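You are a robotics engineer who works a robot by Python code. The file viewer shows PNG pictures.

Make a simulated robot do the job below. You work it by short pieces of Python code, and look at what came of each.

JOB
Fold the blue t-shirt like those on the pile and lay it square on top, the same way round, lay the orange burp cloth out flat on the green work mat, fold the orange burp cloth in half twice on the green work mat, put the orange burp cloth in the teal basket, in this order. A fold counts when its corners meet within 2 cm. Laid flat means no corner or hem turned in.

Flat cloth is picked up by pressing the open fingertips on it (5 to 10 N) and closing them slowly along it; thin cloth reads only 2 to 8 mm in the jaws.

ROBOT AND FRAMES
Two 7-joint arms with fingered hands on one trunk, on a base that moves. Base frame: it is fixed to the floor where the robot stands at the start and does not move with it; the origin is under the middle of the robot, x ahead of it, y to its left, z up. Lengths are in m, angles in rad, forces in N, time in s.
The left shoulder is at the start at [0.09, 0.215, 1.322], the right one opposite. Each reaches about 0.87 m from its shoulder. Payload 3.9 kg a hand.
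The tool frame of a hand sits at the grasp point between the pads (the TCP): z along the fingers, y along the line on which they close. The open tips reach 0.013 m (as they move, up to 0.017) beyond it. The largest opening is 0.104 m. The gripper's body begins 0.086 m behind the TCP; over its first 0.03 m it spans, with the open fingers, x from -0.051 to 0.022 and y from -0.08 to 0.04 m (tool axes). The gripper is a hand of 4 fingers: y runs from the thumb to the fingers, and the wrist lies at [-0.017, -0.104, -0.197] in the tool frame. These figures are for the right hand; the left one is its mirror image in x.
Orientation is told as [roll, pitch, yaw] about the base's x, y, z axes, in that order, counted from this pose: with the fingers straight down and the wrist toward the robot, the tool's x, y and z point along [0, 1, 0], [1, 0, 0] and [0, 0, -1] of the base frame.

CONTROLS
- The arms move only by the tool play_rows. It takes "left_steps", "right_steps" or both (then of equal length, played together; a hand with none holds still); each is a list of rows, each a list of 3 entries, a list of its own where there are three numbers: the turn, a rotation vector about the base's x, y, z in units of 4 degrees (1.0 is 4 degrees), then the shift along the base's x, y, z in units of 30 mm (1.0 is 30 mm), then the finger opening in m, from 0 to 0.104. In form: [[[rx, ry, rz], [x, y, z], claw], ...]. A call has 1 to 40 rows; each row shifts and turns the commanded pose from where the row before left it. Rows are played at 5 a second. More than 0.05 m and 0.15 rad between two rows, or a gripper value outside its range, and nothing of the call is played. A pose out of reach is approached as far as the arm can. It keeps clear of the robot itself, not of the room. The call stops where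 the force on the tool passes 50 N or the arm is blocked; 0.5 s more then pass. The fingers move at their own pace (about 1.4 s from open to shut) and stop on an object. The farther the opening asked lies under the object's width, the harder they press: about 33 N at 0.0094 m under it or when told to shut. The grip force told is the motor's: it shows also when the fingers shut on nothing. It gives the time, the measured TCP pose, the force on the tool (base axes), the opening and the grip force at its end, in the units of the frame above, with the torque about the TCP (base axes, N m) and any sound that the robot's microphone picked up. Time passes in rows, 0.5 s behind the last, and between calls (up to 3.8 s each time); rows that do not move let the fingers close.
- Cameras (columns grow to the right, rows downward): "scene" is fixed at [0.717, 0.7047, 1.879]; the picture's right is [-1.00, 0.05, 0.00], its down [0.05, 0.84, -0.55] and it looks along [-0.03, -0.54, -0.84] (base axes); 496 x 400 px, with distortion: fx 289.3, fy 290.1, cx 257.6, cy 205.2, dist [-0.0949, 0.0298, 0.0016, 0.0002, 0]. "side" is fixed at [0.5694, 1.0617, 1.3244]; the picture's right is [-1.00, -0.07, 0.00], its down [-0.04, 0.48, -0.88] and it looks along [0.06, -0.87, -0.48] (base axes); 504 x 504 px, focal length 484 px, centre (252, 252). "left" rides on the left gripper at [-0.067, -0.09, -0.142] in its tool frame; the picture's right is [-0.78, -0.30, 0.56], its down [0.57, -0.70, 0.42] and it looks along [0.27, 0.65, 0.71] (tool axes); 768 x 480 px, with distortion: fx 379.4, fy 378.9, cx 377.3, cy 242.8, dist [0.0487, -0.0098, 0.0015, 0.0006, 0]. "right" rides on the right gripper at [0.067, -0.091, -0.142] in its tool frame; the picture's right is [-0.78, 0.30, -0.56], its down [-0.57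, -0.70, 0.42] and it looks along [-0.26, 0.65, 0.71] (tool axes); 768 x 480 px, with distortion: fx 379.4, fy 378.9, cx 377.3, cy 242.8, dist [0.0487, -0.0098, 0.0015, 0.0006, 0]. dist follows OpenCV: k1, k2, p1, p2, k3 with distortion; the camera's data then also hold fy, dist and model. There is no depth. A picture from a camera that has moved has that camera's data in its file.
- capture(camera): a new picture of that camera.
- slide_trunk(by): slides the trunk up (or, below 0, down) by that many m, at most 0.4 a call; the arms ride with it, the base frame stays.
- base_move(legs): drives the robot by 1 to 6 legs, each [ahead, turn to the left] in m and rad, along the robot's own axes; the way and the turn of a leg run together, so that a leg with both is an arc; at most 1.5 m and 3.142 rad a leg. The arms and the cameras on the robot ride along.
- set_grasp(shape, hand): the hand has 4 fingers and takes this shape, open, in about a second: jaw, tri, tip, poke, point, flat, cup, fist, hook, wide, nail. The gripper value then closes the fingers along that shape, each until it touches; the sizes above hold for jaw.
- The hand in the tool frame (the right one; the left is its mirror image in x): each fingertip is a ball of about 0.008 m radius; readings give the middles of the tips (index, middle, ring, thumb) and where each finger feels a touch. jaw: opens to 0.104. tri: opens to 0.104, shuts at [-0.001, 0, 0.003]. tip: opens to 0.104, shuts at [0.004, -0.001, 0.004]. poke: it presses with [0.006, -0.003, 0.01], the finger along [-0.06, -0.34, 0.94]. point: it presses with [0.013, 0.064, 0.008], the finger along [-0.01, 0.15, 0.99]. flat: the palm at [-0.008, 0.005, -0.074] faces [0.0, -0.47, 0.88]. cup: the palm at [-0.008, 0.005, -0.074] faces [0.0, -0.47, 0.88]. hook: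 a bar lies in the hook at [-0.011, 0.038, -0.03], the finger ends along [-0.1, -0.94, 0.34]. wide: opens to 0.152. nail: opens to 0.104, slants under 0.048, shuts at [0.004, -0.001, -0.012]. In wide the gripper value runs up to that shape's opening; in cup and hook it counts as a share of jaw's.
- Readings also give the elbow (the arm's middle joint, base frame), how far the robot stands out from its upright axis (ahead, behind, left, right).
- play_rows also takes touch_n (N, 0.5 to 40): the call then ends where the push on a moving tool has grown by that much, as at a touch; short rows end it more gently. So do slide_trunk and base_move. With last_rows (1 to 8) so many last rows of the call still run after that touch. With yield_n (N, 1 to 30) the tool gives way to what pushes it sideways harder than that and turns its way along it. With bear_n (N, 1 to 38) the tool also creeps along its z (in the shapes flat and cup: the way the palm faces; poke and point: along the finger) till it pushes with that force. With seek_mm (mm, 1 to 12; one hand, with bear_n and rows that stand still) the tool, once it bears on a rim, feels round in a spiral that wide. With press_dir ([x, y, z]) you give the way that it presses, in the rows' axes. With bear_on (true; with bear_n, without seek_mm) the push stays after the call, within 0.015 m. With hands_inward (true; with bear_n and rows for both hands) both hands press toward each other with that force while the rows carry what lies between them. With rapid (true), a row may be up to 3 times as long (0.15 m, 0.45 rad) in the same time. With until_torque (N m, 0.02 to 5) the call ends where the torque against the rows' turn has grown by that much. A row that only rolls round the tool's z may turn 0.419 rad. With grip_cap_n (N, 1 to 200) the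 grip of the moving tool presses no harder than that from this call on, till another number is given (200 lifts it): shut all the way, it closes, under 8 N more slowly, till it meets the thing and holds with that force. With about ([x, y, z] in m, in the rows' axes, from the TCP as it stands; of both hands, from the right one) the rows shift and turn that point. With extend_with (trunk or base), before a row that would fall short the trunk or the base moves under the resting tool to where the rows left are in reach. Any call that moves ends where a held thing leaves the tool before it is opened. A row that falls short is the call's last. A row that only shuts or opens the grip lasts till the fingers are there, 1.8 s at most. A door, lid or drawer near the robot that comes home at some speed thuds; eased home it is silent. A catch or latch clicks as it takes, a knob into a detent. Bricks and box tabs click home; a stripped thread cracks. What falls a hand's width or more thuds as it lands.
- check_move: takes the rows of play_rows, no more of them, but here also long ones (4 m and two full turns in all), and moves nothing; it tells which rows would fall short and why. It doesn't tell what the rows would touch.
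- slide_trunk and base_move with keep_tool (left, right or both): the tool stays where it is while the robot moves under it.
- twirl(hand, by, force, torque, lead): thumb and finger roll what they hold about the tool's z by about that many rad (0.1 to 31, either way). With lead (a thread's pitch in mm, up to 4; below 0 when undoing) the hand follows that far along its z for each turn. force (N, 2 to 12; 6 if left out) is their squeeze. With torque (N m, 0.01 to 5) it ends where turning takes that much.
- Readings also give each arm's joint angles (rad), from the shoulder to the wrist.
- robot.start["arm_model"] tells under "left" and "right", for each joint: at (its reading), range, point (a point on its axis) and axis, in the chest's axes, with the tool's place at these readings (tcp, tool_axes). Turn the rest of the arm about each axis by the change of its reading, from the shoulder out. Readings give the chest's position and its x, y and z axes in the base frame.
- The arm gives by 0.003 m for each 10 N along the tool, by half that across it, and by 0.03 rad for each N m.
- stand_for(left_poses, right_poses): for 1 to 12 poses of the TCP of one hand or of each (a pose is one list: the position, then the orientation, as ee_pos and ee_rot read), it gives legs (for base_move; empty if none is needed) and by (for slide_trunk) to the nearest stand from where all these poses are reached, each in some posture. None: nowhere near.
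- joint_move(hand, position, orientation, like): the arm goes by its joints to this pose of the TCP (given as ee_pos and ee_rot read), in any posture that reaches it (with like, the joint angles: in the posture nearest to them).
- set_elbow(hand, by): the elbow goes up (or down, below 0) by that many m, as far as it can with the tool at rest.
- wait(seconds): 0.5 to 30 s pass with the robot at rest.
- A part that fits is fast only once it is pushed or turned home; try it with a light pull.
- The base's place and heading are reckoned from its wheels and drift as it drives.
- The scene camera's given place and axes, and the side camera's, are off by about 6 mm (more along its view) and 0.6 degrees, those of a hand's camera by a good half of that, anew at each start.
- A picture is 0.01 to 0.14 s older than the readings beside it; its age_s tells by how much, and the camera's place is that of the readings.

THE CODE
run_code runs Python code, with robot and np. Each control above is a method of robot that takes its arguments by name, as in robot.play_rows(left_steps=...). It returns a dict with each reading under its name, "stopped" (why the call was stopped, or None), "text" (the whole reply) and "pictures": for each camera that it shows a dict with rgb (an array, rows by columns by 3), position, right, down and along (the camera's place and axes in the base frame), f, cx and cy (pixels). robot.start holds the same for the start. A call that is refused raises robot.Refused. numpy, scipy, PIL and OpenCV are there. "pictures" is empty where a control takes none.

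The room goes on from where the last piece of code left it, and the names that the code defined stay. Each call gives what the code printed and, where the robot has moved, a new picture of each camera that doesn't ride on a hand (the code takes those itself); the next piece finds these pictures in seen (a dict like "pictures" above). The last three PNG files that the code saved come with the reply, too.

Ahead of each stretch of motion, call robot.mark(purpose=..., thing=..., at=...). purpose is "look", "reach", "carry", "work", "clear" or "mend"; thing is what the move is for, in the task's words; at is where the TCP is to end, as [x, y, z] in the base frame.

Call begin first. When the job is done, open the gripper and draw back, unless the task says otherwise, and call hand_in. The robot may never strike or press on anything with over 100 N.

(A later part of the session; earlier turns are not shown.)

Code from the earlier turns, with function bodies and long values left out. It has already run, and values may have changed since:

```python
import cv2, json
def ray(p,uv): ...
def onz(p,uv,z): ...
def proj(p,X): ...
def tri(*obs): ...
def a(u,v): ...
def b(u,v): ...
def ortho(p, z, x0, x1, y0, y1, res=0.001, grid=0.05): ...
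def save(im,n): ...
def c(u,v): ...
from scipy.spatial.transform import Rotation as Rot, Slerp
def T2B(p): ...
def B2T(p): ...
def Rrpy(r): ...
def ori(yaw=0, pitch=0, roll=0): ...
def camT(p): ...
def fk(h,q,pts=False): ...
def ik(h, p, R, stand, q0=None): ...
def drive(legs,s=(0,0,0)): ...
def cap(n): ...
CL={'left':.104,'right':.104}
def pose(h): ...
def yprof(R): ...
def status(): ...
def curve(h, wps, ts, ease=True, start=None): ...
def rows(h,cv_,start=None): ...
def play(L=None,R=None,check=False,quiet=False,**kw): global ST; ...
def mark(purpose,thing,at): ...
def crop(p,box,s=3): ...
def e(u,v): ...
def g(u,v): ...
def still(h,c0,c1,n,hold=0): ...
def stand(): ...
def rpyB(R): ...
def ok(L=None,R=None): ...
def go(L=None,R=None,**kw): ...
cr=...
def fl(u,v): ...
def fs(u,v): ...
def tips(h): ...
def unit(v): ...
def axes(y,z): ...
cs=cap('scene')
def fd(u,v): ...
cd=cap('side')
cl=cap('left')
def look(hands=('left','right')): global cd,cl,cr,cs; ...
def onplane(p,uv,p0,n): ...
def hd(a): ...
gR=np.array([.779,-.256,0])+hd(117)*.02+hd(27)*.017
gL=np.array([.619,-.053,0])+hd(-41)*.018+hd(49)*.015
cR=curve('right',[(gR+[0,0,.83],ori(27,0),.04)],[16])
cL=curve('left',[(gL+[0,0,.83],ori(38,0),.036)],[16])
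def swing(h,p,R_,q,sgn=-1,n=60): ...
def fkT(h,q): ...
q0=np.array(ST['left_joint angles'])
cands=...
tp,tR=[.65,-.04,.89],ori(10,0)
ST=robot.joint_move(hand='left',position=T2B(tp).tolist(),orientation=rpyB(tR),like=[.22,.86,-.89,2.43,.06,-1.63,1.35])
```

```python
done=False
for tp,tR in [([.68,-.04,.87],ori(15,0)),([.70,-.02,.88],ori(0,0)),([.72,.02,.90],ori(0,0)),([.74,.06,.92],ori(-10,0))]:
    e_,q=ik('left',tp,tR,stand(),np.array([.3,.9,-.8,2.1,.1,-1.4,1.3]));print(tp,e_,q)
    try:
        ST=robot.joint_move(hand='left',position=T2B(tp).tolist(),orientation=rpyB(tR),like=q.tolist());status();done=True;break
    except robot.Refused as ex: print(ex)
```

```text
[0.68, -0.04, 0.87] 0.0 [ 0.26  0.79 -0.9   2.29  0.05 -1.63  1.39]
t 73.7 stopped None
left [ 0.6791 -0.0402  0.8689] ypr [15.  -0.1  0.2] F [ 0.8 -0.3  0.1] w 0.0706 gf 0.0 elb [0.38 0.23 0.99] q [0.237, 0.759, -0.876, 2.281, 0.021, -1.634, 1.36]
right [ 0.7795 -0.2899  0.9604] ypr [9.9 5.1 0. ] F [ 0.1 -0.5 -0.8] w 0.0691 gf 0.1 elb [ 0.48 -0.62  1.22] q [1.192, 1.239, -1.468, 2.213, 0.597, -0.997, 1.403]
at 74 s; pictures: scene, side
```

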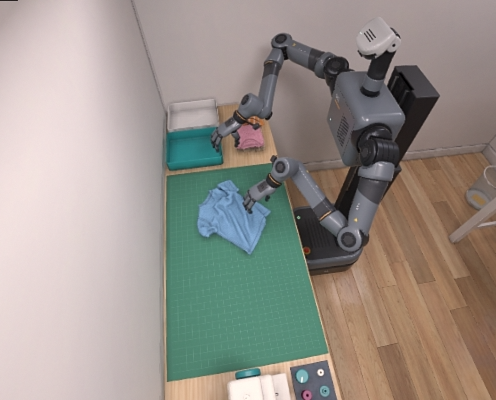

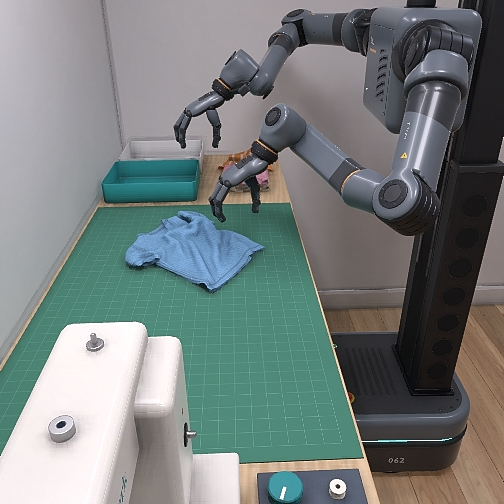

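```python
cl=cap('left');clA=cl
cR=curve('right',[(gR+[0,0,.825],ori(27,0),.04)],[9])
cL=curve('left',[(gL+[0,0,.82],ori(38,0),.036)],[9])
def overlay(p,z,box,res,pts=(),grid=.02):
    im=ortho(p,z,*box,res,grid)
    for q_ in pts: cv2.circle(im,(int((box[3]-q_[1])/res),int((box[1]-q_[0])/res)),int(.008/res),(255,0,0),1)
    return im
go(cL,cR)
look();save(np.vstack([cl['rgb'],cr['rgb']]),'a.png')
save(np.hstack([overlay(cl,.767,(.56,.74,-.15,.03),.0003,tips('left')),overlay(cr,.768,(.70,.88,-.32,-.14),.0003,tips('right'))]),'b.png')
save(clA['rgb'],'c.png')
```

```text
t 75.8 stopped None
left [ 0.6427 -0.053   0.8213] ypr [38.   0.1 -0.2] F [0.2 0.7 0.2] w 0.0371 gf 0.1 elb [0.36 0.18 0.95] q [0.164, 0.55, -0.986, 2.14, -0.215, -1.855, 1.689]
right [ 0.786  -0.2316  0.8247] ypr [27.   0.2 -0.3] F [-0.1 -0.9 -0.3] w 0.0417 gf 0.0 elb [ 0.52 -0.57  1.15] q [1.105, 0.932, -1.616, 1.869, 0.511, -0.728, 1.208]
Traceback (most recent call last):
  File "code38", line 11, in <module>
    save(np.hstack([overlay(cl,.767,(.56,.74,-.15,.03),.0003,tips('left')),overlay(cr,.768,(.70,.88,-.32,-.14),.0003,tips('right'))]),'b.png')
         ~~~~~~~~~^^^^^^^^^^^^^^^^^^^^^^^^^^^^^^^^^^^^^^^^^^^^^^^^^^^^^^^^^^^^^^^^^^^^^^^^^^^^^^^^^^^^^^^^^^^^^^^^^^^^^^^^^^^^^^^^^^^
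ValueError: all the input array dimensions except for the concatenation axis must match exactly, but along dimension 0, the array at index 0 has size 600 and the array at index 1 has size 601
at 76 s; pictures: scene, side, a.png
```

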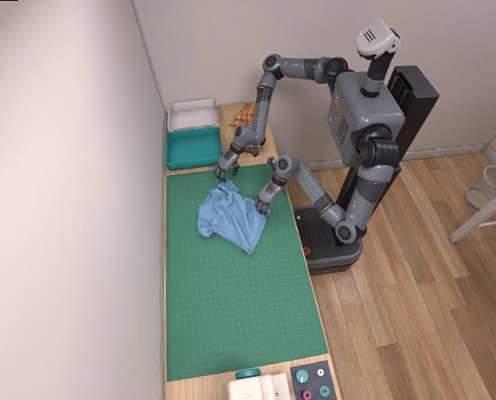

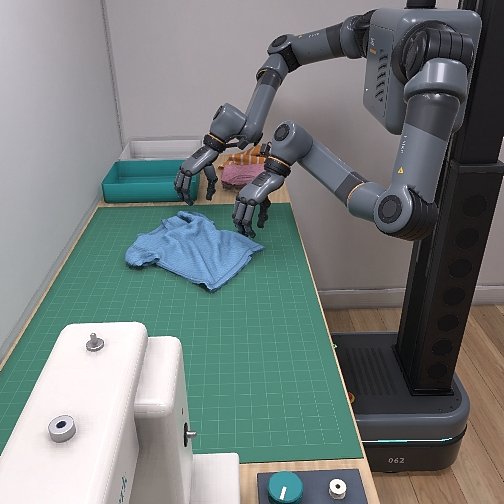

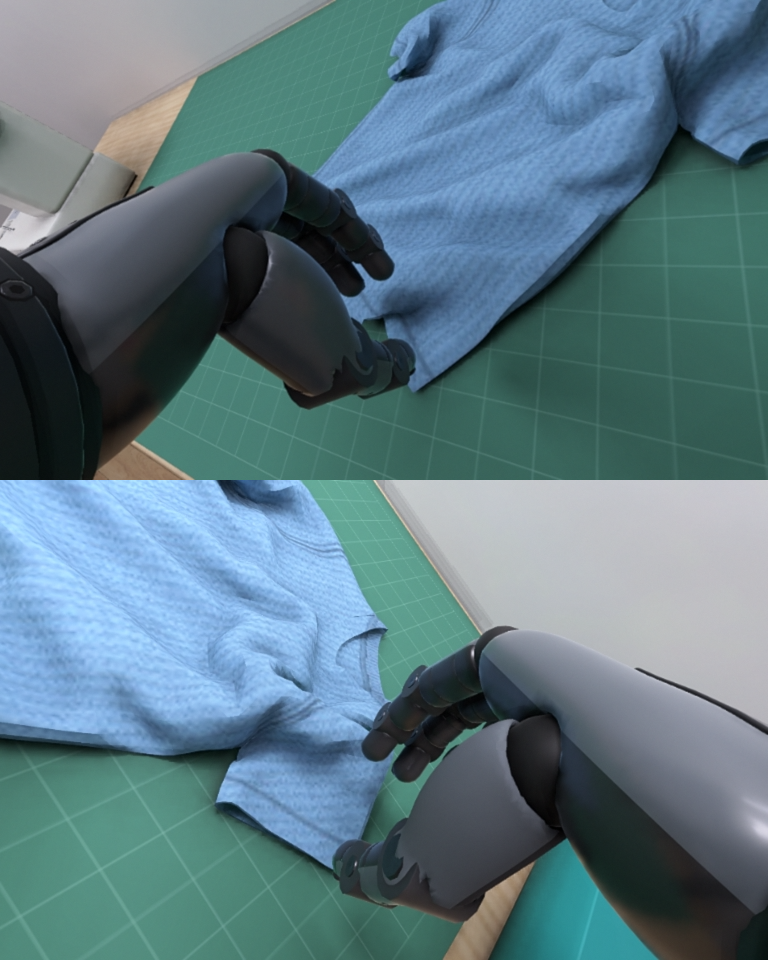

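```python
def hs(ims):
    h_=max(i.shape[0] for i in ims);return np.hstack([np.pad(i,((0,h_-i.shape[0]),(0,4),(0,0))) for i in ims])
save(hs([overlay(cl,.767,(.56,.74,-.15,.03),.0003,tips('left')),overlay(cr,.768,(.70,.88,-.32,-.14),.0003,tips('right'))]),'b.png')
save(hs([crop(cr,(310,110,410,240),7),crop(clA,(560,40,768,240),4)]),'a.png');save(clA['rgb'],'c.png')
```

```text
at 76 s; pictures: b.png, a.png, c.png
```

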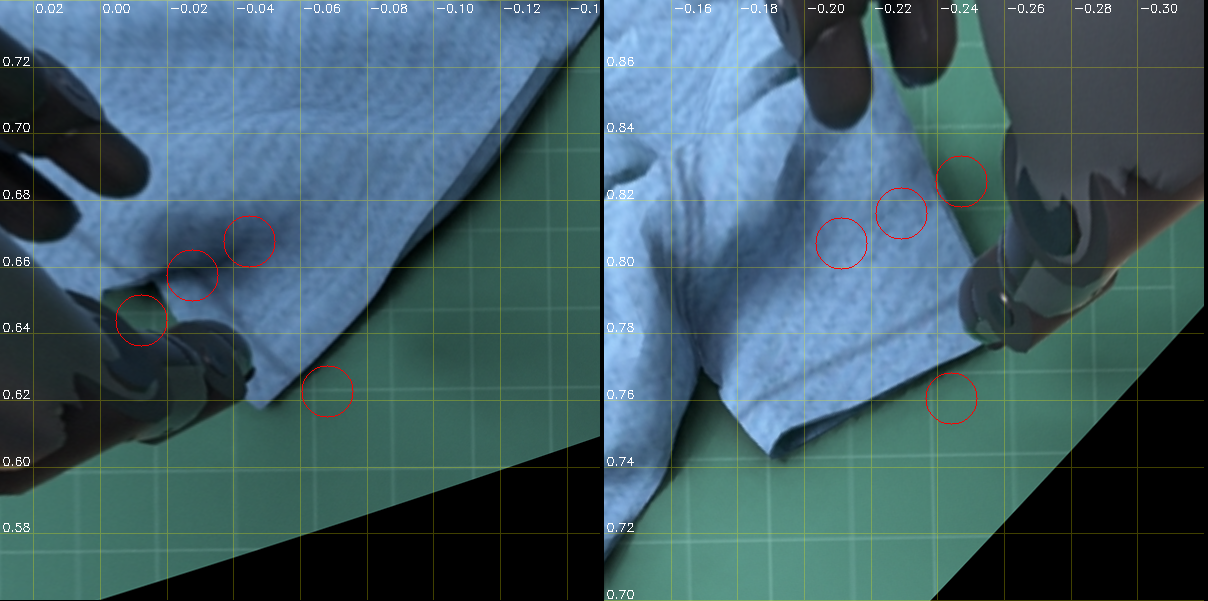

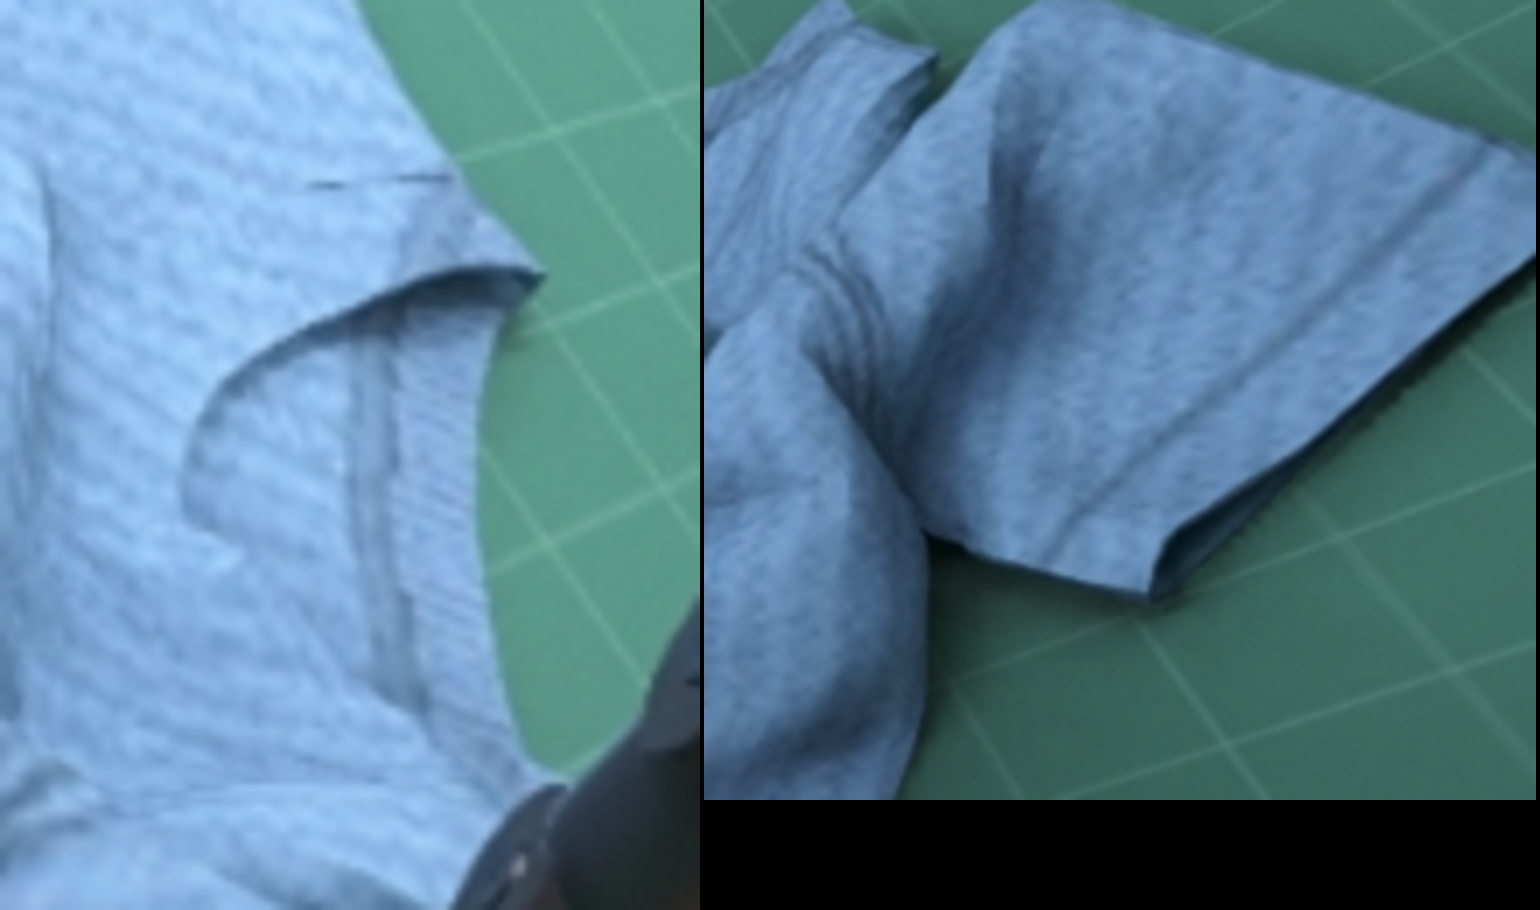

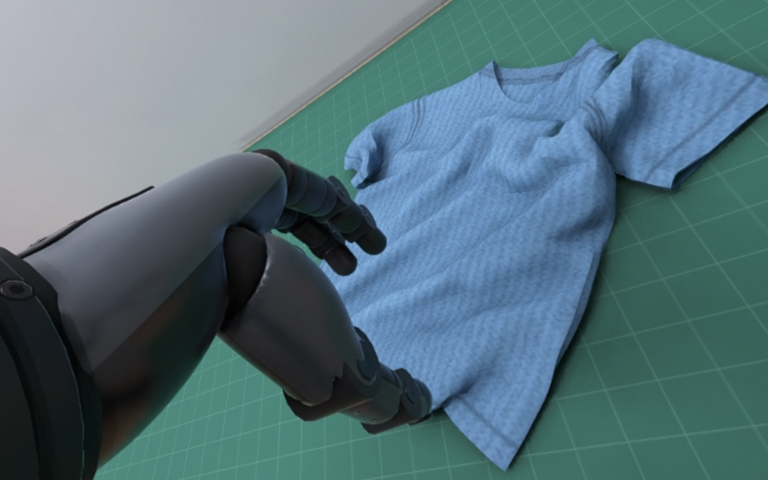

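```python
gL2=gL+hd(-41)*.004
def hold(h,n,c0=None,c1=None):
    p,R_=pose(h);c0=CL[h] if c0 is None else c0;c1=c0 if c1 is None else c1
    return [(p,R_,c_) for c_ in np.linspace(c0,c1,n+1)[1:]]
mark('reach','blue t-shirt',gR+[0,0,.777])
go(curve('left',[(gL2+[0,0,.786],ori(40,0),.036)],[4]),curve('right',[(gR+[0,0,.786],ori(27,0),.04)],[4]),quiet=True)
play(hold('left',4),hold('right',4),bear_n=6)
print(ST['left_fingertips'],ST['right_fingertips'],ST.get('left_mean force'),ST.get('right_mean force'))
cl=cap('left');cr=cap('right');save(hs([crop(cl,(280,180,520,420),3),crop(cr,(240,180,480,420),3)]),'a.png')
```

```text
t 78.3 stopped None
left [ 0.6453 -0.0556  0.7773] ypr [39.9  0.1 -0.1] F [-0.1  0.3  2.7] w 0.0362 gf 0.0 elb [0.36 0.17 0.95] q [0.154, 0.531, -1.025, 2.011, -0.237, -1.766, 1.768]
right [ 0.7853 -0.2297  0.7768] ypr [27.  -0.2  0.1] F [0.1 0.6 0.4] w 0.0411 gf 0.0 elb [ 0.52 -0.56  1.12] q [1.016, 0.85, -1.618, 1.744, 0.428, -0.675, 1.222]
[[-0.0093, 0.026, 0.004], [0.0115, 0.0257, 0.0046], [0.0312, 0.026, 0.0008], [0.0002, -0.0268, 0.0031]] [[0.0086, 0.0277, 0.0036], [-0.0116, 0.0277, 0.0044], [-0.0319, 0.0282, 0.0002], [0.0001, -0.0285, 0.0032]] [0.16, 0.09, 0.74] [0.24, 0.56, 0.02]
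at 78 s; pictures: scene, side, a.png
```

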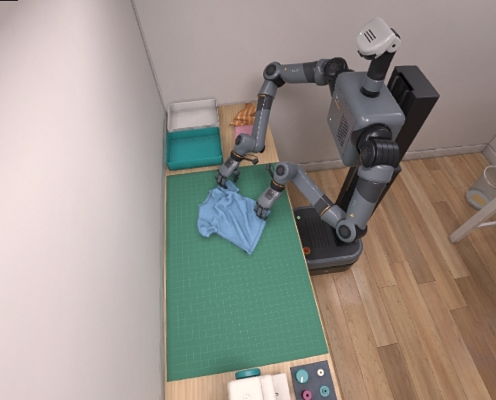

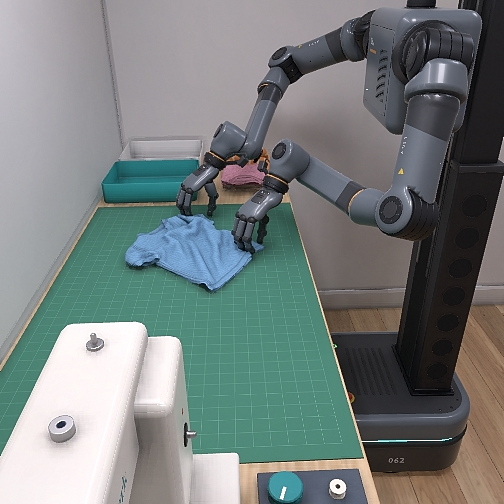

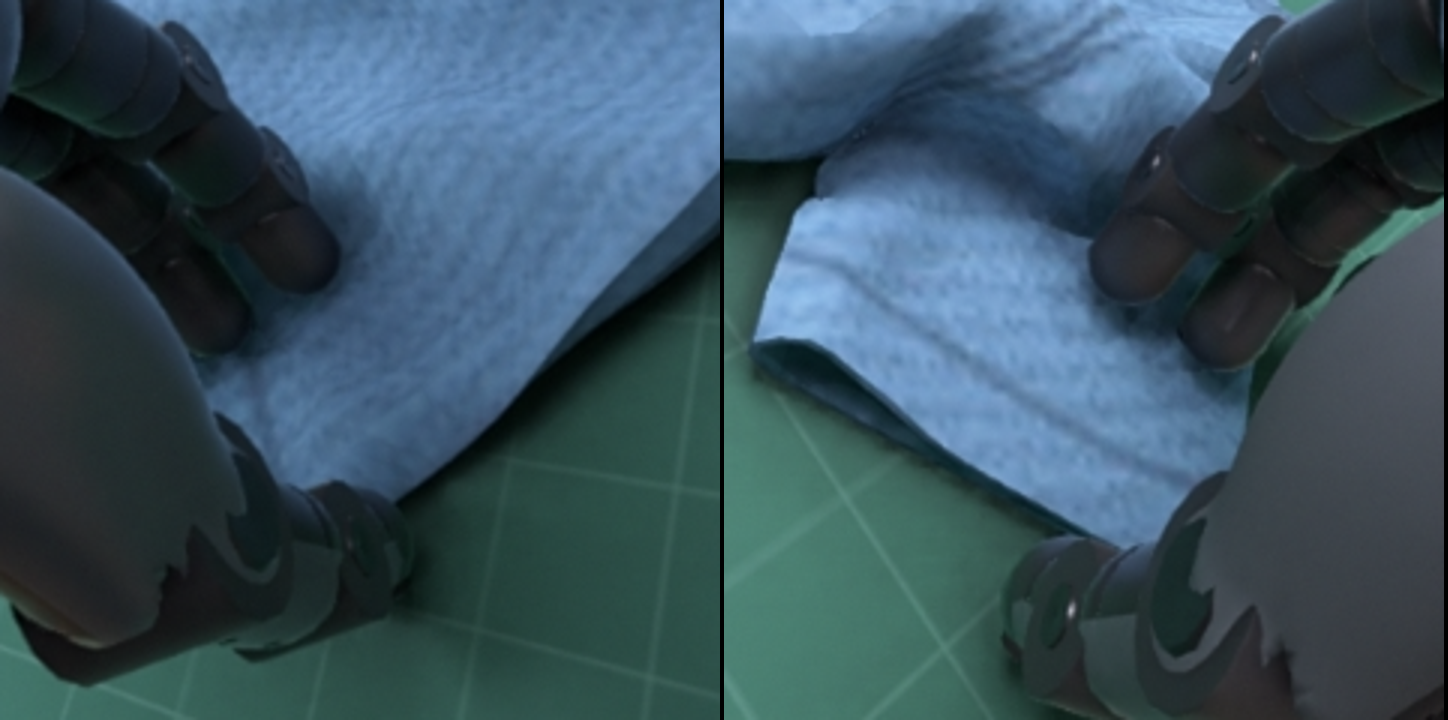

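```python
def pinch(hands,n0=5,n=8,f=6):
    a_={h:hold(h,n0)+hold(h,n,None,0)+hold(h,2,0,0) for h in hands}
    play(a_.get('left'),a_.get('right'),bear_n=f)
    for h in hands: print(h,ST[h+'_fingertips'],ST.get(h+'_mean force'))
pinch(['left','right'])
cl=cap('left');cr=cap('right');save(hs([crop(cl,(280,180,520,420),3),crop(cr,(240,180,480,420),3)]),'a.png')
```

```text
t 83.7 stopped None
left [ 0.6465 -0.0566  0.7751] ypr [39.9  0.3 -0.3] F [0.3 0.3 5.8] w 0.0045 gf 33.0 elb [0.36 0.18 0.95] q [0.15, 0.529, -1.026, 2.005, -0.243, -1.759, 1.77]
right [ 0.7851 -0.2287  0.7749] ypr [27.   0.3 -0.1] F [0.3 1.  6.9] w 0.0007 gf 33.5 elb [ 0.52 -0.55  1.11] q [1.004, 0.84, -1.613, 1.73, 0.414, -0.67, 1.223]
left [[-0.008, 0.0101, 0.0043], [0.0109, 0.0083, 0.0031], [0.0295, 0.0053, 0.0014], [-0.0003, -0.0028, -0.0011]] [0.08, 0.45, 5.66]
right [[0.0074, 0.0039, 0.0019], [-0.011, 0.008, 0.003], [-0.0295, 0.0046, 0.0001], [0.001, 0.0026, -0.0014]] [0.62, 0.21, 5.38]
at 84 s; pictures: scene, side, a.png
```

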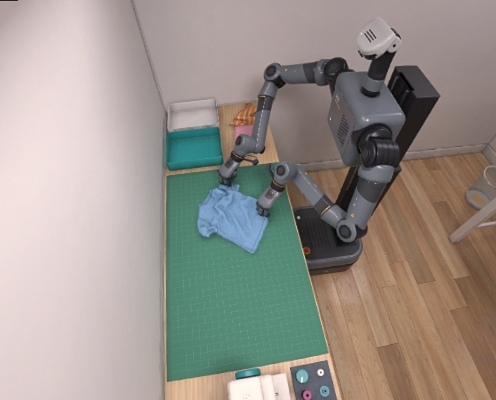

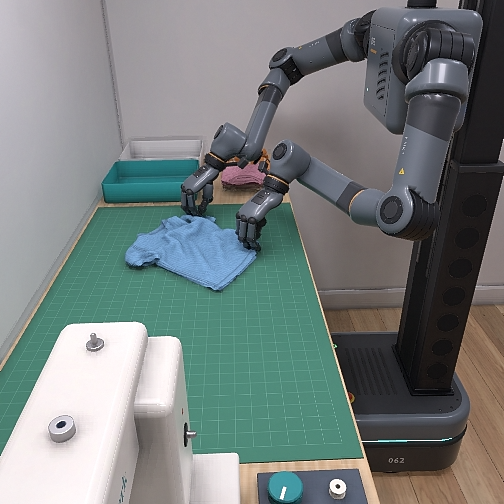

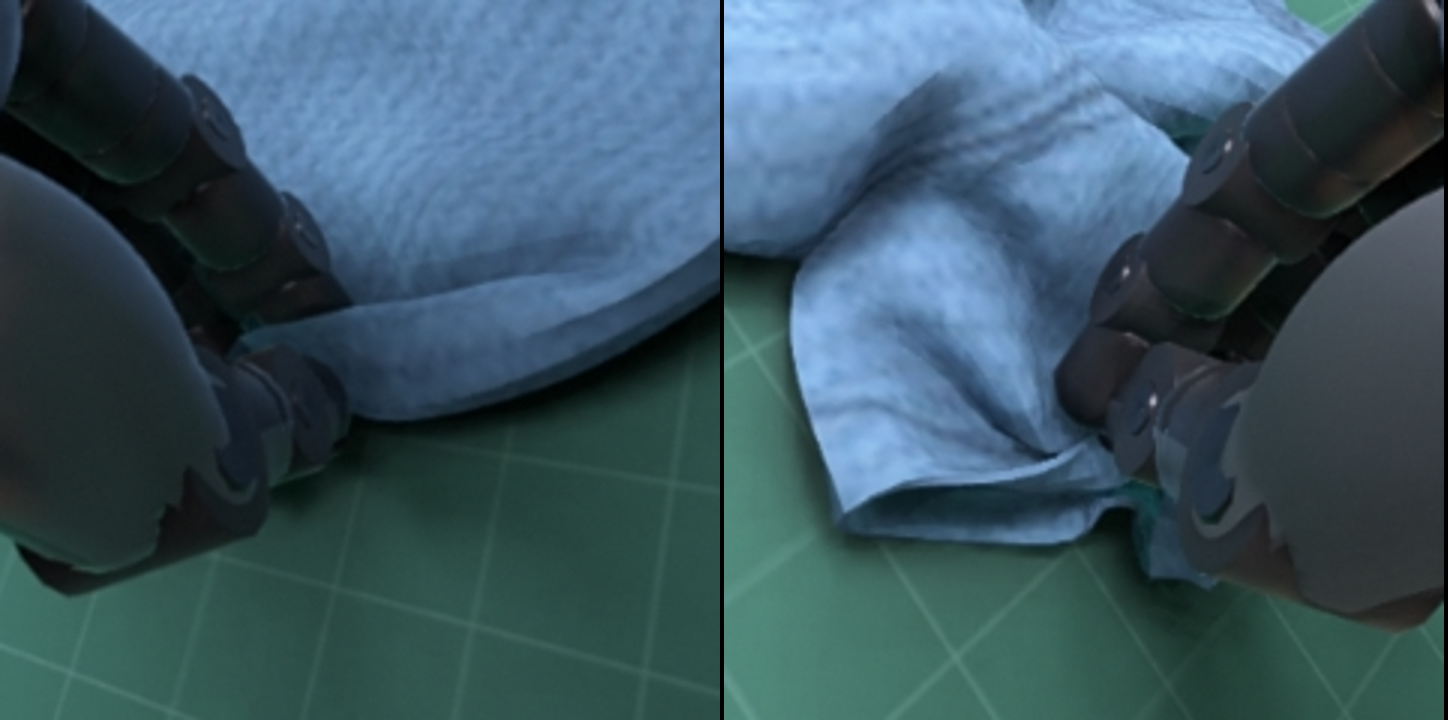

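```python
def camat(h,p,R_):
    s=-1 if h=='left' else 1
    base=cl if h=='left' else cr;p0,R0_=pose(h);M=R_@R0_.T
    q=dict(base);q['position']=np.array(p)+M@(base['position']-p0)
    for k in('right','down','along'):q[k]=M@base[k]
    return q
pL=np.array([.80,.06,1.115]);pR=np.array([.86,-.135,1.165]);ax_=unit((pR-pL)*[1,1,0]);nr=np.array([ax_[1],-ax_[0],0])
col=pR+ax_*.06-[0,0,.18];print(col,nr)
for yw in(-30,-15,0):
  for pt in(10,25,40):
    for rl in(0,-25):
        k=camat('left',pL,ori(yw,pt,rl));d=k['position']-col
        print(yw,pt,rl,proj(k,col)[0].round(),round(np.degrees(np.arcsin(d@nr/np.linalg.norm(d)))),round(np.linalg.norm(d),2))
```

```text
[ 0.8776 -0.1923  0.985 ] [-0.9558 -0.2941  0.    ]
-30 10 0 [574. 116.] 18 0.41
-30 10 -25 [512. 204.] 10 0.45
-30 25 0 [615. 168.] 20 0.42
-30 25 -25 [532. 256.] 13 0.45
-30 40 0 [665. 222.] 22 0.41
-30 40 -25 [559. 309.] 15 0.45
-15 10 0 [668. 102.] 20 0.39
-15 10 -25 [582. 216.] 13 0.43
-15 25 0 [715. 151.] 23 0.39
-15 25 -25 [605. 263.] 17 0.43
-15 40 0 [777. 200.] 26 0.38
-15 40 -25 [639. 310.] 20 0.43
0 10 0 [794. 103.] 20 0.37
0 10 -25 [663. 243.] 15 0.42
0 25 0 [859. 145.] 25 0.36
0 25 -25 [697. 283.] 20 0.41
0 40 0 [948. 186.] 29 0.35
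0 40 -25 [744. 324.] 24 0.4
at 84 s; pictures: none, as the robot has not moved
```

```python
pL=np.array([.735,-.045,1.09]);pR=np.array([.865,-.205,1.14]);ax_=unit((pR-pL)*[1,1,0]);nr=np.array([ax_[1],-ax_[0],0])
col=pR+ax_*.06-[0,0,.18]
RLh=ori(-5,25,-10)
k=camat('left',pL,RLh);d=k['position']-col
print(proj(k,col)[0].round(),round(np.degrees(np.arcsin(d@nr/np.linalg.norm(d)))),round(np.linalg.norm(d),2),np.linalg.norm(pL-pR))
cR=curve('right',[([.79,-.22,.84],ori(28,3,3),0),([.83,-.20,.98],ori(34,10,8),0),(pR,ori(40,18,12),0)],[5,12,21])
cL=curve('left',[([.652,-.055,.815],ori(35,3,-2),0),([.70,-.04,.935],ori(18,12,-6),0),(pL,RLh,0)],[5,12,21])
print([round(float(np.linalg.norm(a_[0]-b_[0])),3) for a_,b_ in zip(cL,cR)][::3])
mark('work','blue t-shirt',pR)
go(cL,cR)
look();save(np.vstack([cl['rgb'],cr['rgb']]),'a.png')
save(hs([crop(cd,(120,25,270,255),4),crop(cs,(180,90,280,235),7)]),'b.png')
```

```text
[598. 205.] 18 0.43 0.2121320343559642
[0.221, 0.217, 0.215, 0.212, 0.211, 0.212, 0.212]
t 84.8 stopped stopped in row 4 (right hand): the held thing left the tool; the commanded pose is now the measured one
left [ 0.6461 -0.0554  0.7808] ypr [39.2  0.3 -0.3] F [-0.4  0.   0. ] w 0.0015 gf 33.0 elb [0.36 0.18 0.95] q [0.147, 0.532, -1.021, 2.021, -0.248, -1.763, 1.756]
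right [ 0.7842 -0.2283  0.783 ] ypr [27.4  0.1  0.4] F [ 0.7  0.2 -0.5] w 0.0 gf 32.9 elb [ 0.52 -0.56  1.12] q [1.011, 0.86, -1.602, 1.761, 0.438, -0.674, 1.204]
at 85 s; pictures: scene, side, a.png, b.png
```

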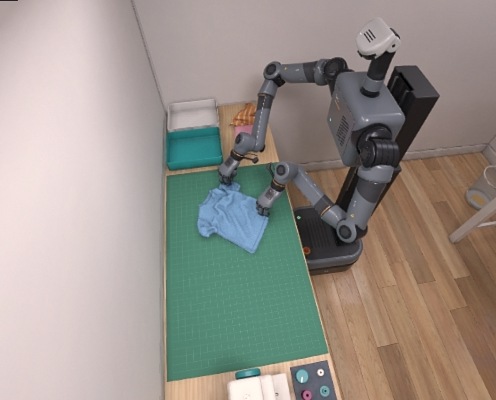

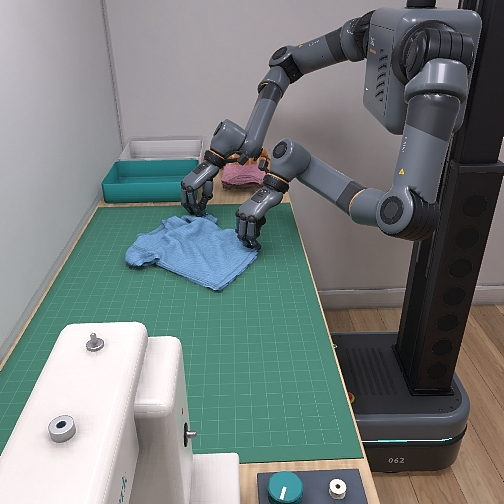

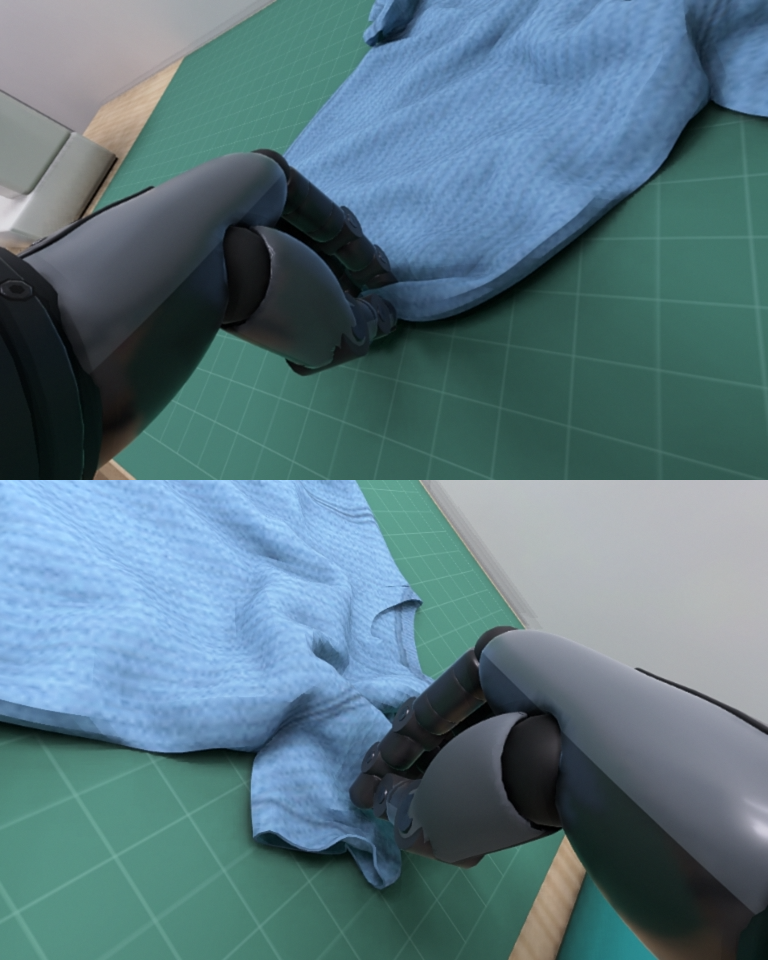

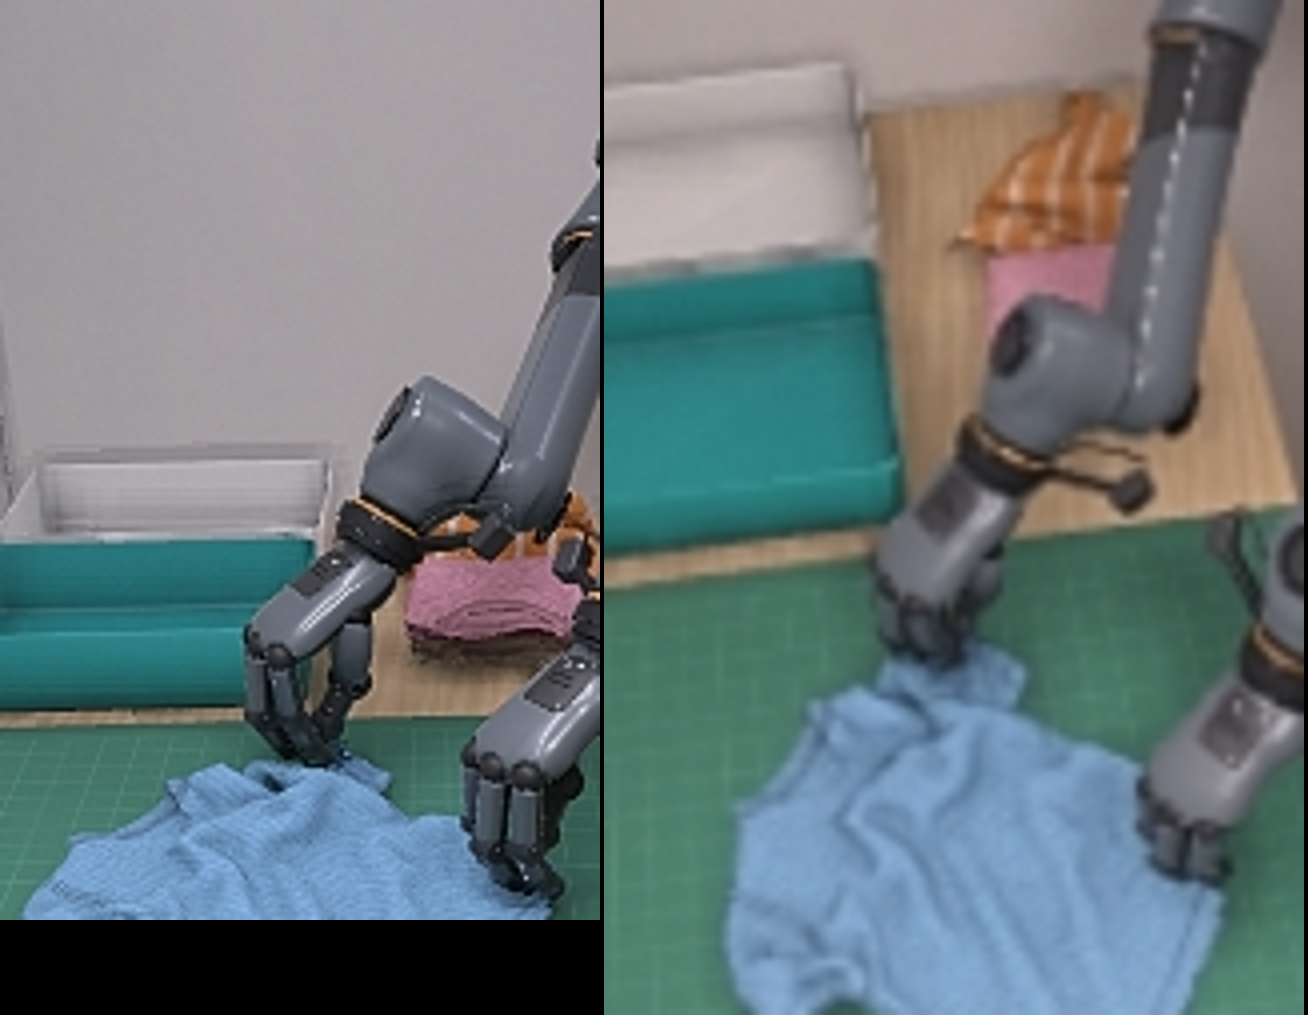

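```python
print(ST['right_fingertips'],ST['left_fingertips'])
save(crop(cr,(230,190,470,430),4),'a.png')
save(overlay(cr,.768,(.70,.88,-.32,-.14),.0003,tips('right')),'b.png')
```

```text
[[0.0078, 0.0005, 0.0006], [-0.0116, 0.0067, 0.002], [-0.0302, 0.0029, 0.0001], [-0.0018, 0.0047, -0.0021]] [[-0.008, 0.0101, 0.0043], [0.011, 0.0086, 0.003], [0.0299, 0.0038, -0.0002], [-0.0003, -0.0028, -0.0011]]
at 85 s; pictures: a.png, b.png
```

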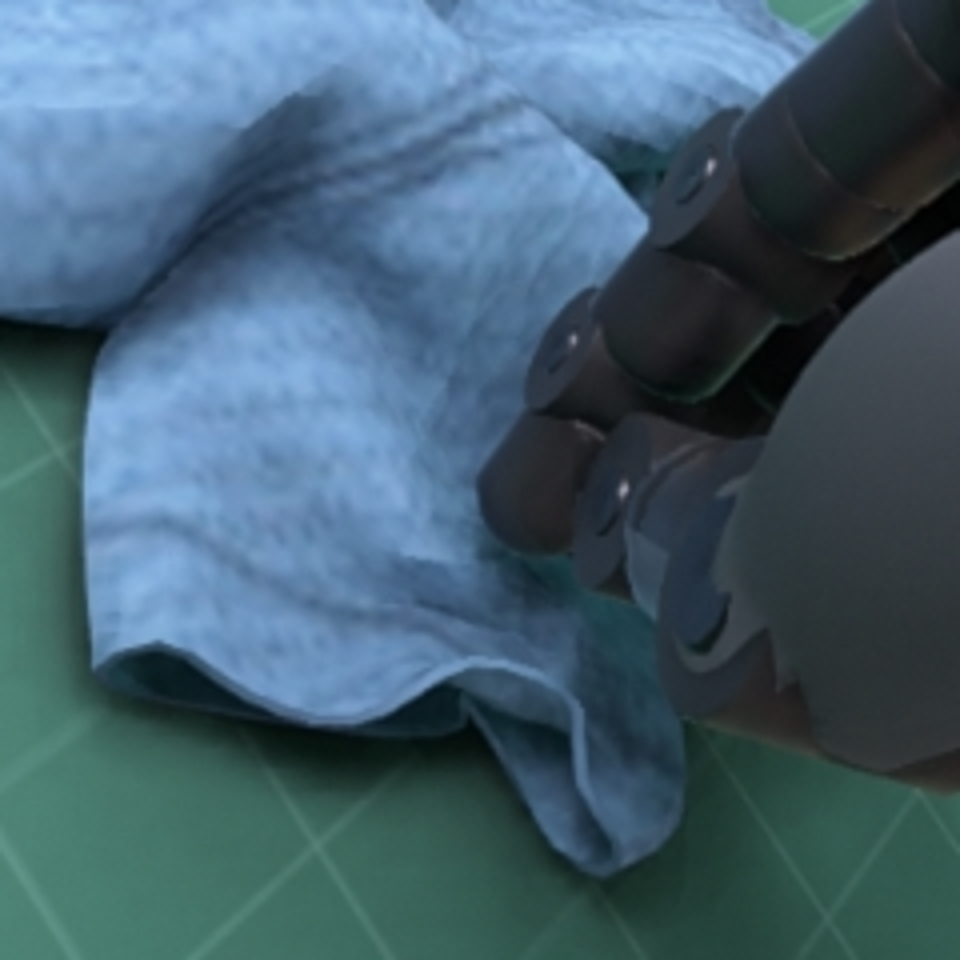

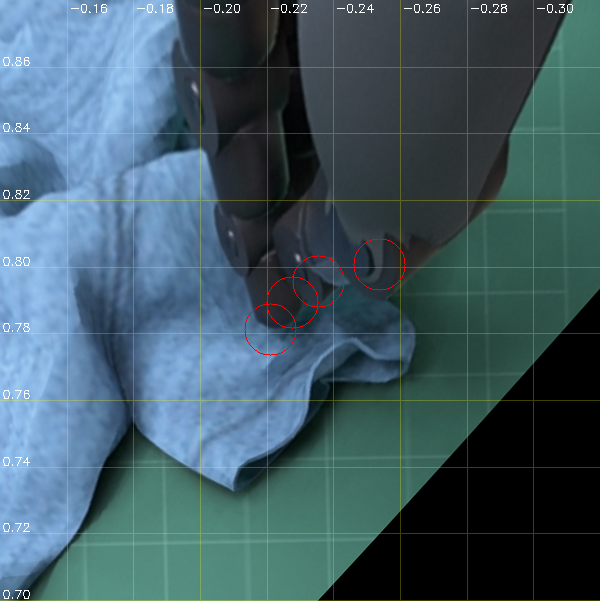

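```python
g2=np.array([.786,-.234,0]);Rg=ori(31,7)
mark('mend','blue t-shirt',g2+[0,0,.776])
go(R=curve('right',[(g2+[0,0,.808],ori(29,4),.01),(g2+[0,0,.808],Rg,.052),(g2+[0,0,.783],Rg,.052)],[3,7,11]),quiet=True)
cr=cap('right');im1=crop(cr,(230,190,470,430),3)
play(R=hold('right',5)+hold('right',10,None,0)+hold('right',2,0,0),bear_n=5,grip_cap_n=16)
print(ST['right_fingertips'])
cr=cap('right');save(hs([im1,crop(cr,(230,190,470,430),3)]),'a.png')
```

```text
t 93.3 stopped None
left [ 0.6457 -0.0554  0.781 ] ypr [39.2  0.4 -0.5] F [ 0.5 -0.8 -0.1] w 0.0015 gf 32.8 elb [0.36 0.17 0.95] q [0.148, 0.532, -1.021, 2.019, -0.248, -1.761, 1.756]
right [ 0.786  -0.232   0.7744] ypr [31.   7.4  0.2] F [-0.1  0.1  4.5] w 0.0107 gf 15.8 elb [ 0.5  -0.57  1.09] q [0.864, 0.876, -1.518, 1.719, 0.194, -0.548, 1.23]
[[0.0081, 0.0111, 0.0033], [-0.0103, 0.011, 0.0013], [-0.0303, 0.0091, 0.0005], [0.0013, -0.0028, -0.001]]
at 93 s; pictures: scene, side, a.png
```

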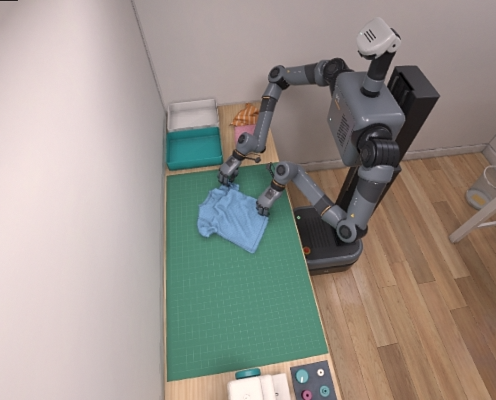

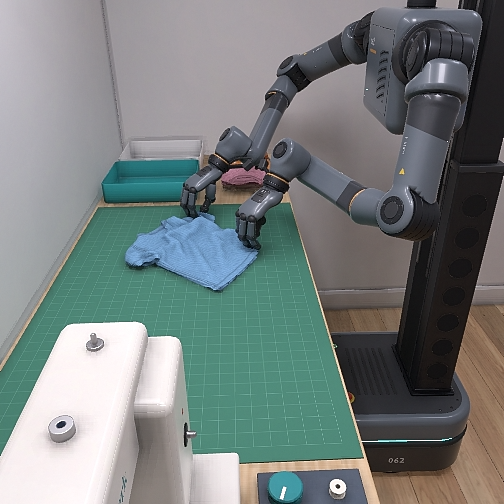

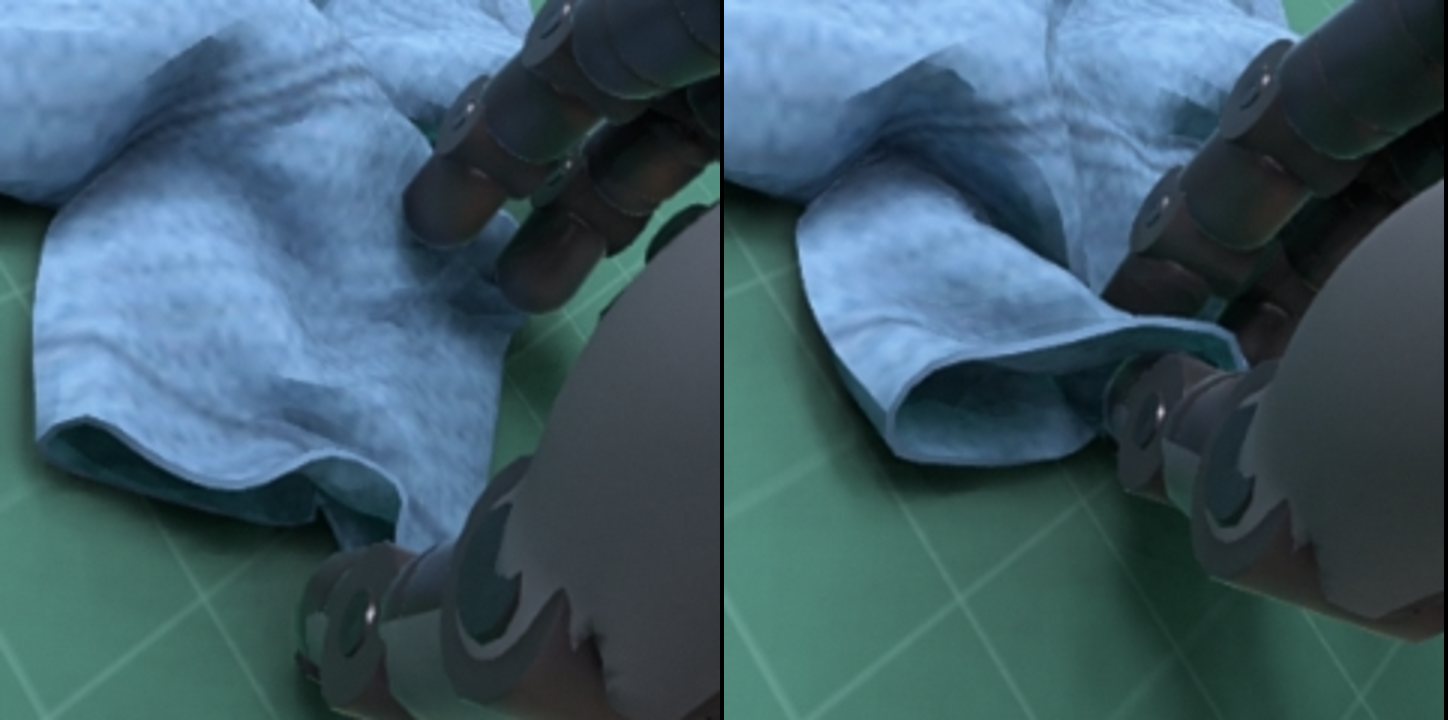

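```python
cR=curve('right',[([.79,-.222,.835],ori(31,7,3),0),([.83,-.20,.975],ori(35,12,8),0),(pR,ori(40,18,12),0)],[5,12,21])
cL=curve('left',[([.652,-.055,.815],ori(35,3,-2),0),([.70,-.04,.935],ori(18,12,-6),0),(pL,RLh,0)],[5,12,21])
mark('work','blue t-shirt',pR)
go(cL,cR)
print(ST['right_fingertips'],ST['left_fingertips'])
look();save(np.vstack([cl['rgb'],cr['rgb']]),'a.png')
save(hs([crop(cd,(120,25,270,255),4),crop(cs,(180,90,280,235),7)]),'b.png')
```

```text
t 98.1 stopped None
left [ 0.7365 -0.0457  1.0891] ypr [ -4.6  25.  -10. ] F [ 0.5  0.3 -0.6] w 0.0013 gf 33.2 elb [0.39 0.15 0.95] q [0.215, 0.398, -0.337, 2.51, 0.098, -1.494, 0.621]
right [ 0.8661 -0.2055  1.1367] ypr [40.2 17.7 12.1] F [ 0.2  0.4 -0.3] w 0.0103 gf 15.6 elb [ 0.51 -0.58  1.3 ] q [1.616, 1.161, -1.424, 1.824, 1.719, -0.515, 0.356]
[[0.0081, 0.0111, 0.0033], [-0.0103, 0.011, 0.0013], [-0.0303, 0.0091, 0.0005], [0.0013, -0.0028, -0.001]] [[-0.0082, 0.0105, 0.0046], [0.0111, 0.0089, 0.0039], [0.0307, 0.0026, 0.0008], [0.0, -0.0012, 0.0003]]
at 99 s; pictures: scene, side, a.png, b.png
```

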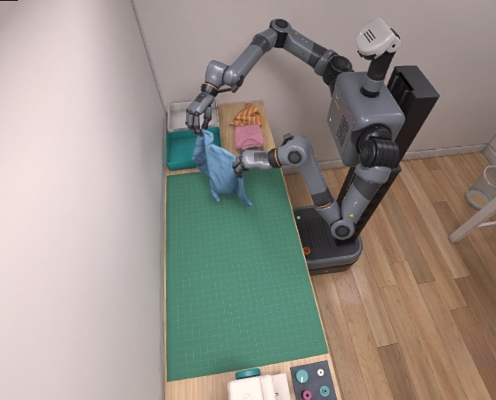

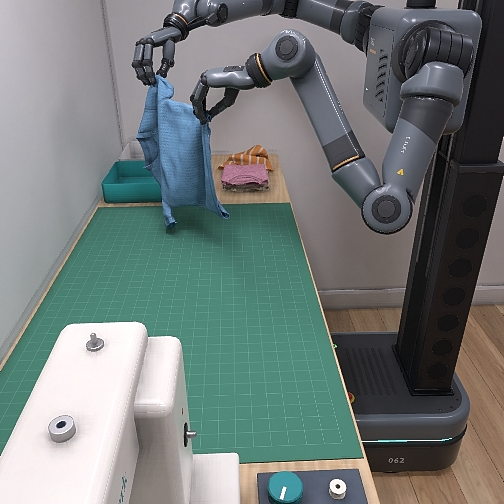

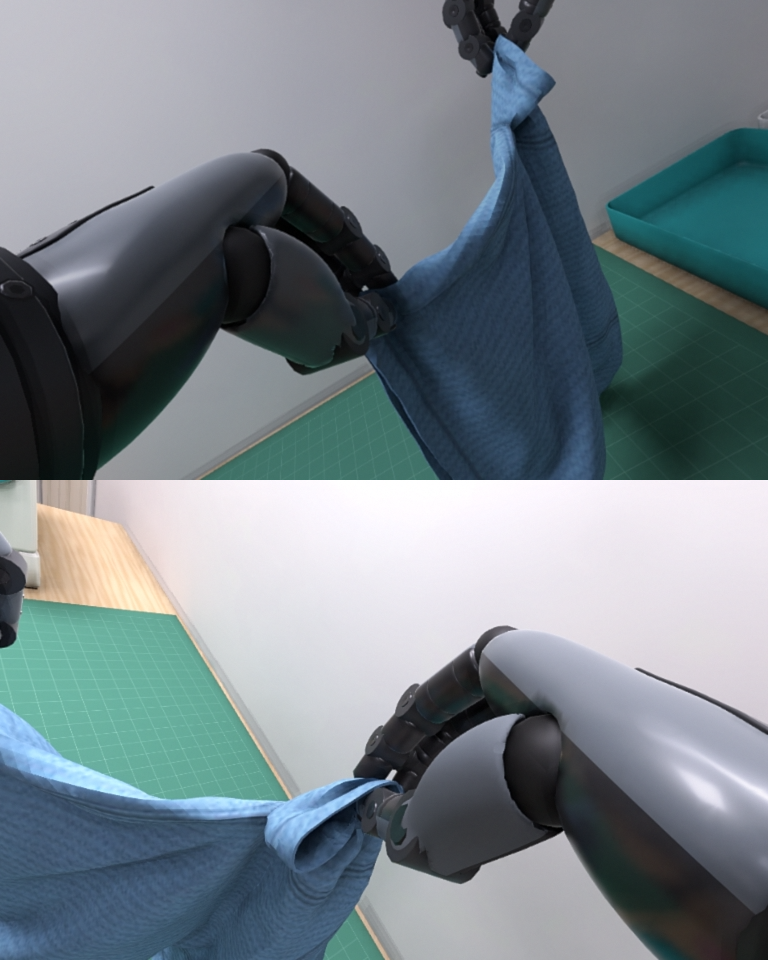

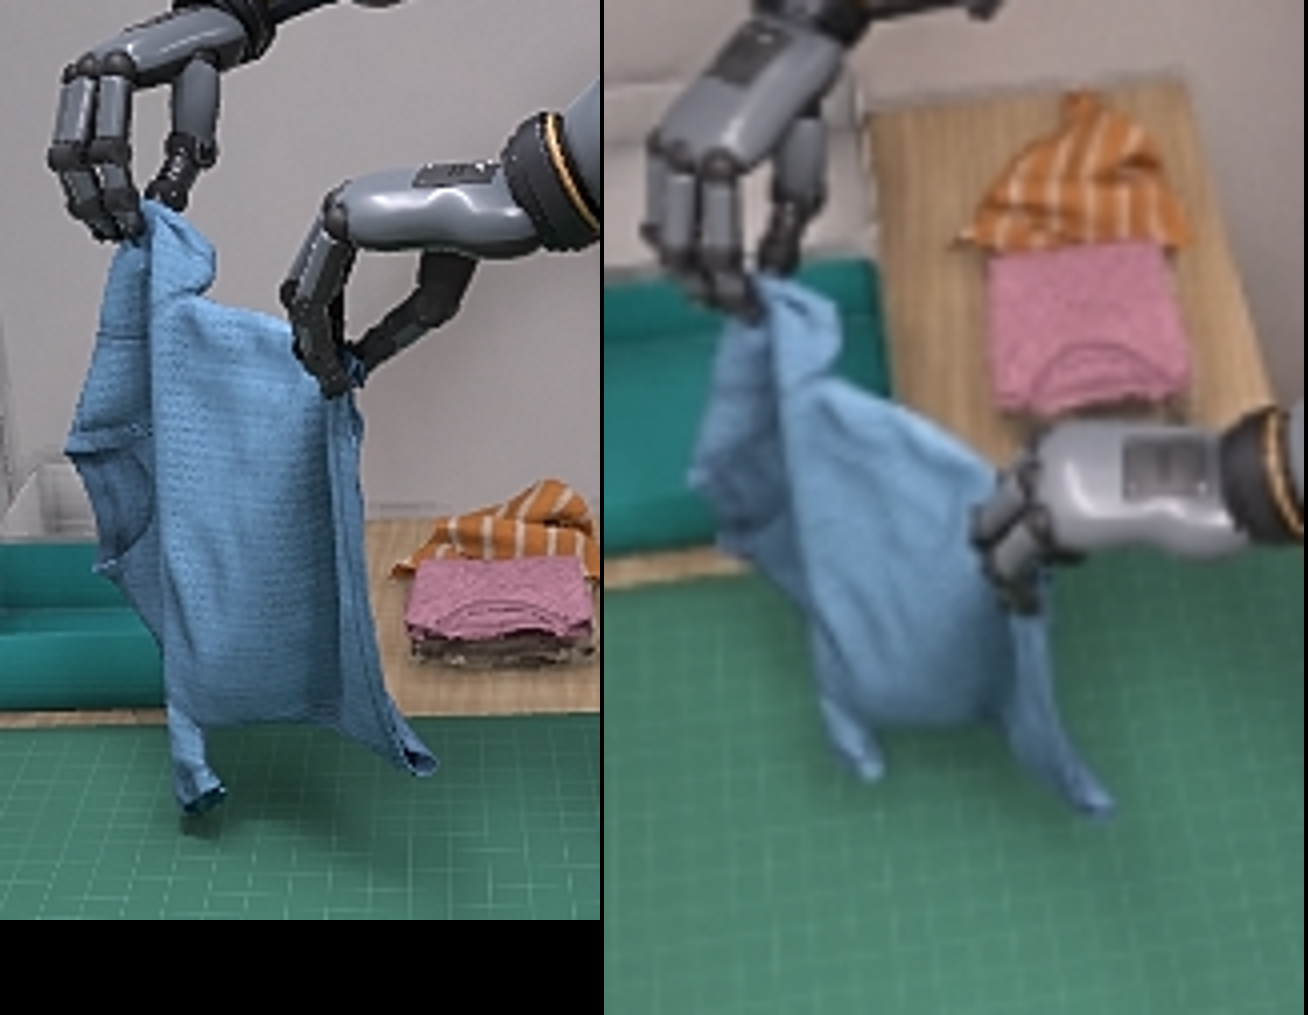

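```python
save(hs([crop(cd,(128,115,178,185),12),crop(cr,(120,330,400,480),3)]),'a.png')
im=crop(cl,(470,30,650,430),2.6);save(np.clip(im.astype(float)*1.7,0,255).astype(np.uint8),'b.png')
```

```text
at 99 s; pictures: a.png, b.png
```

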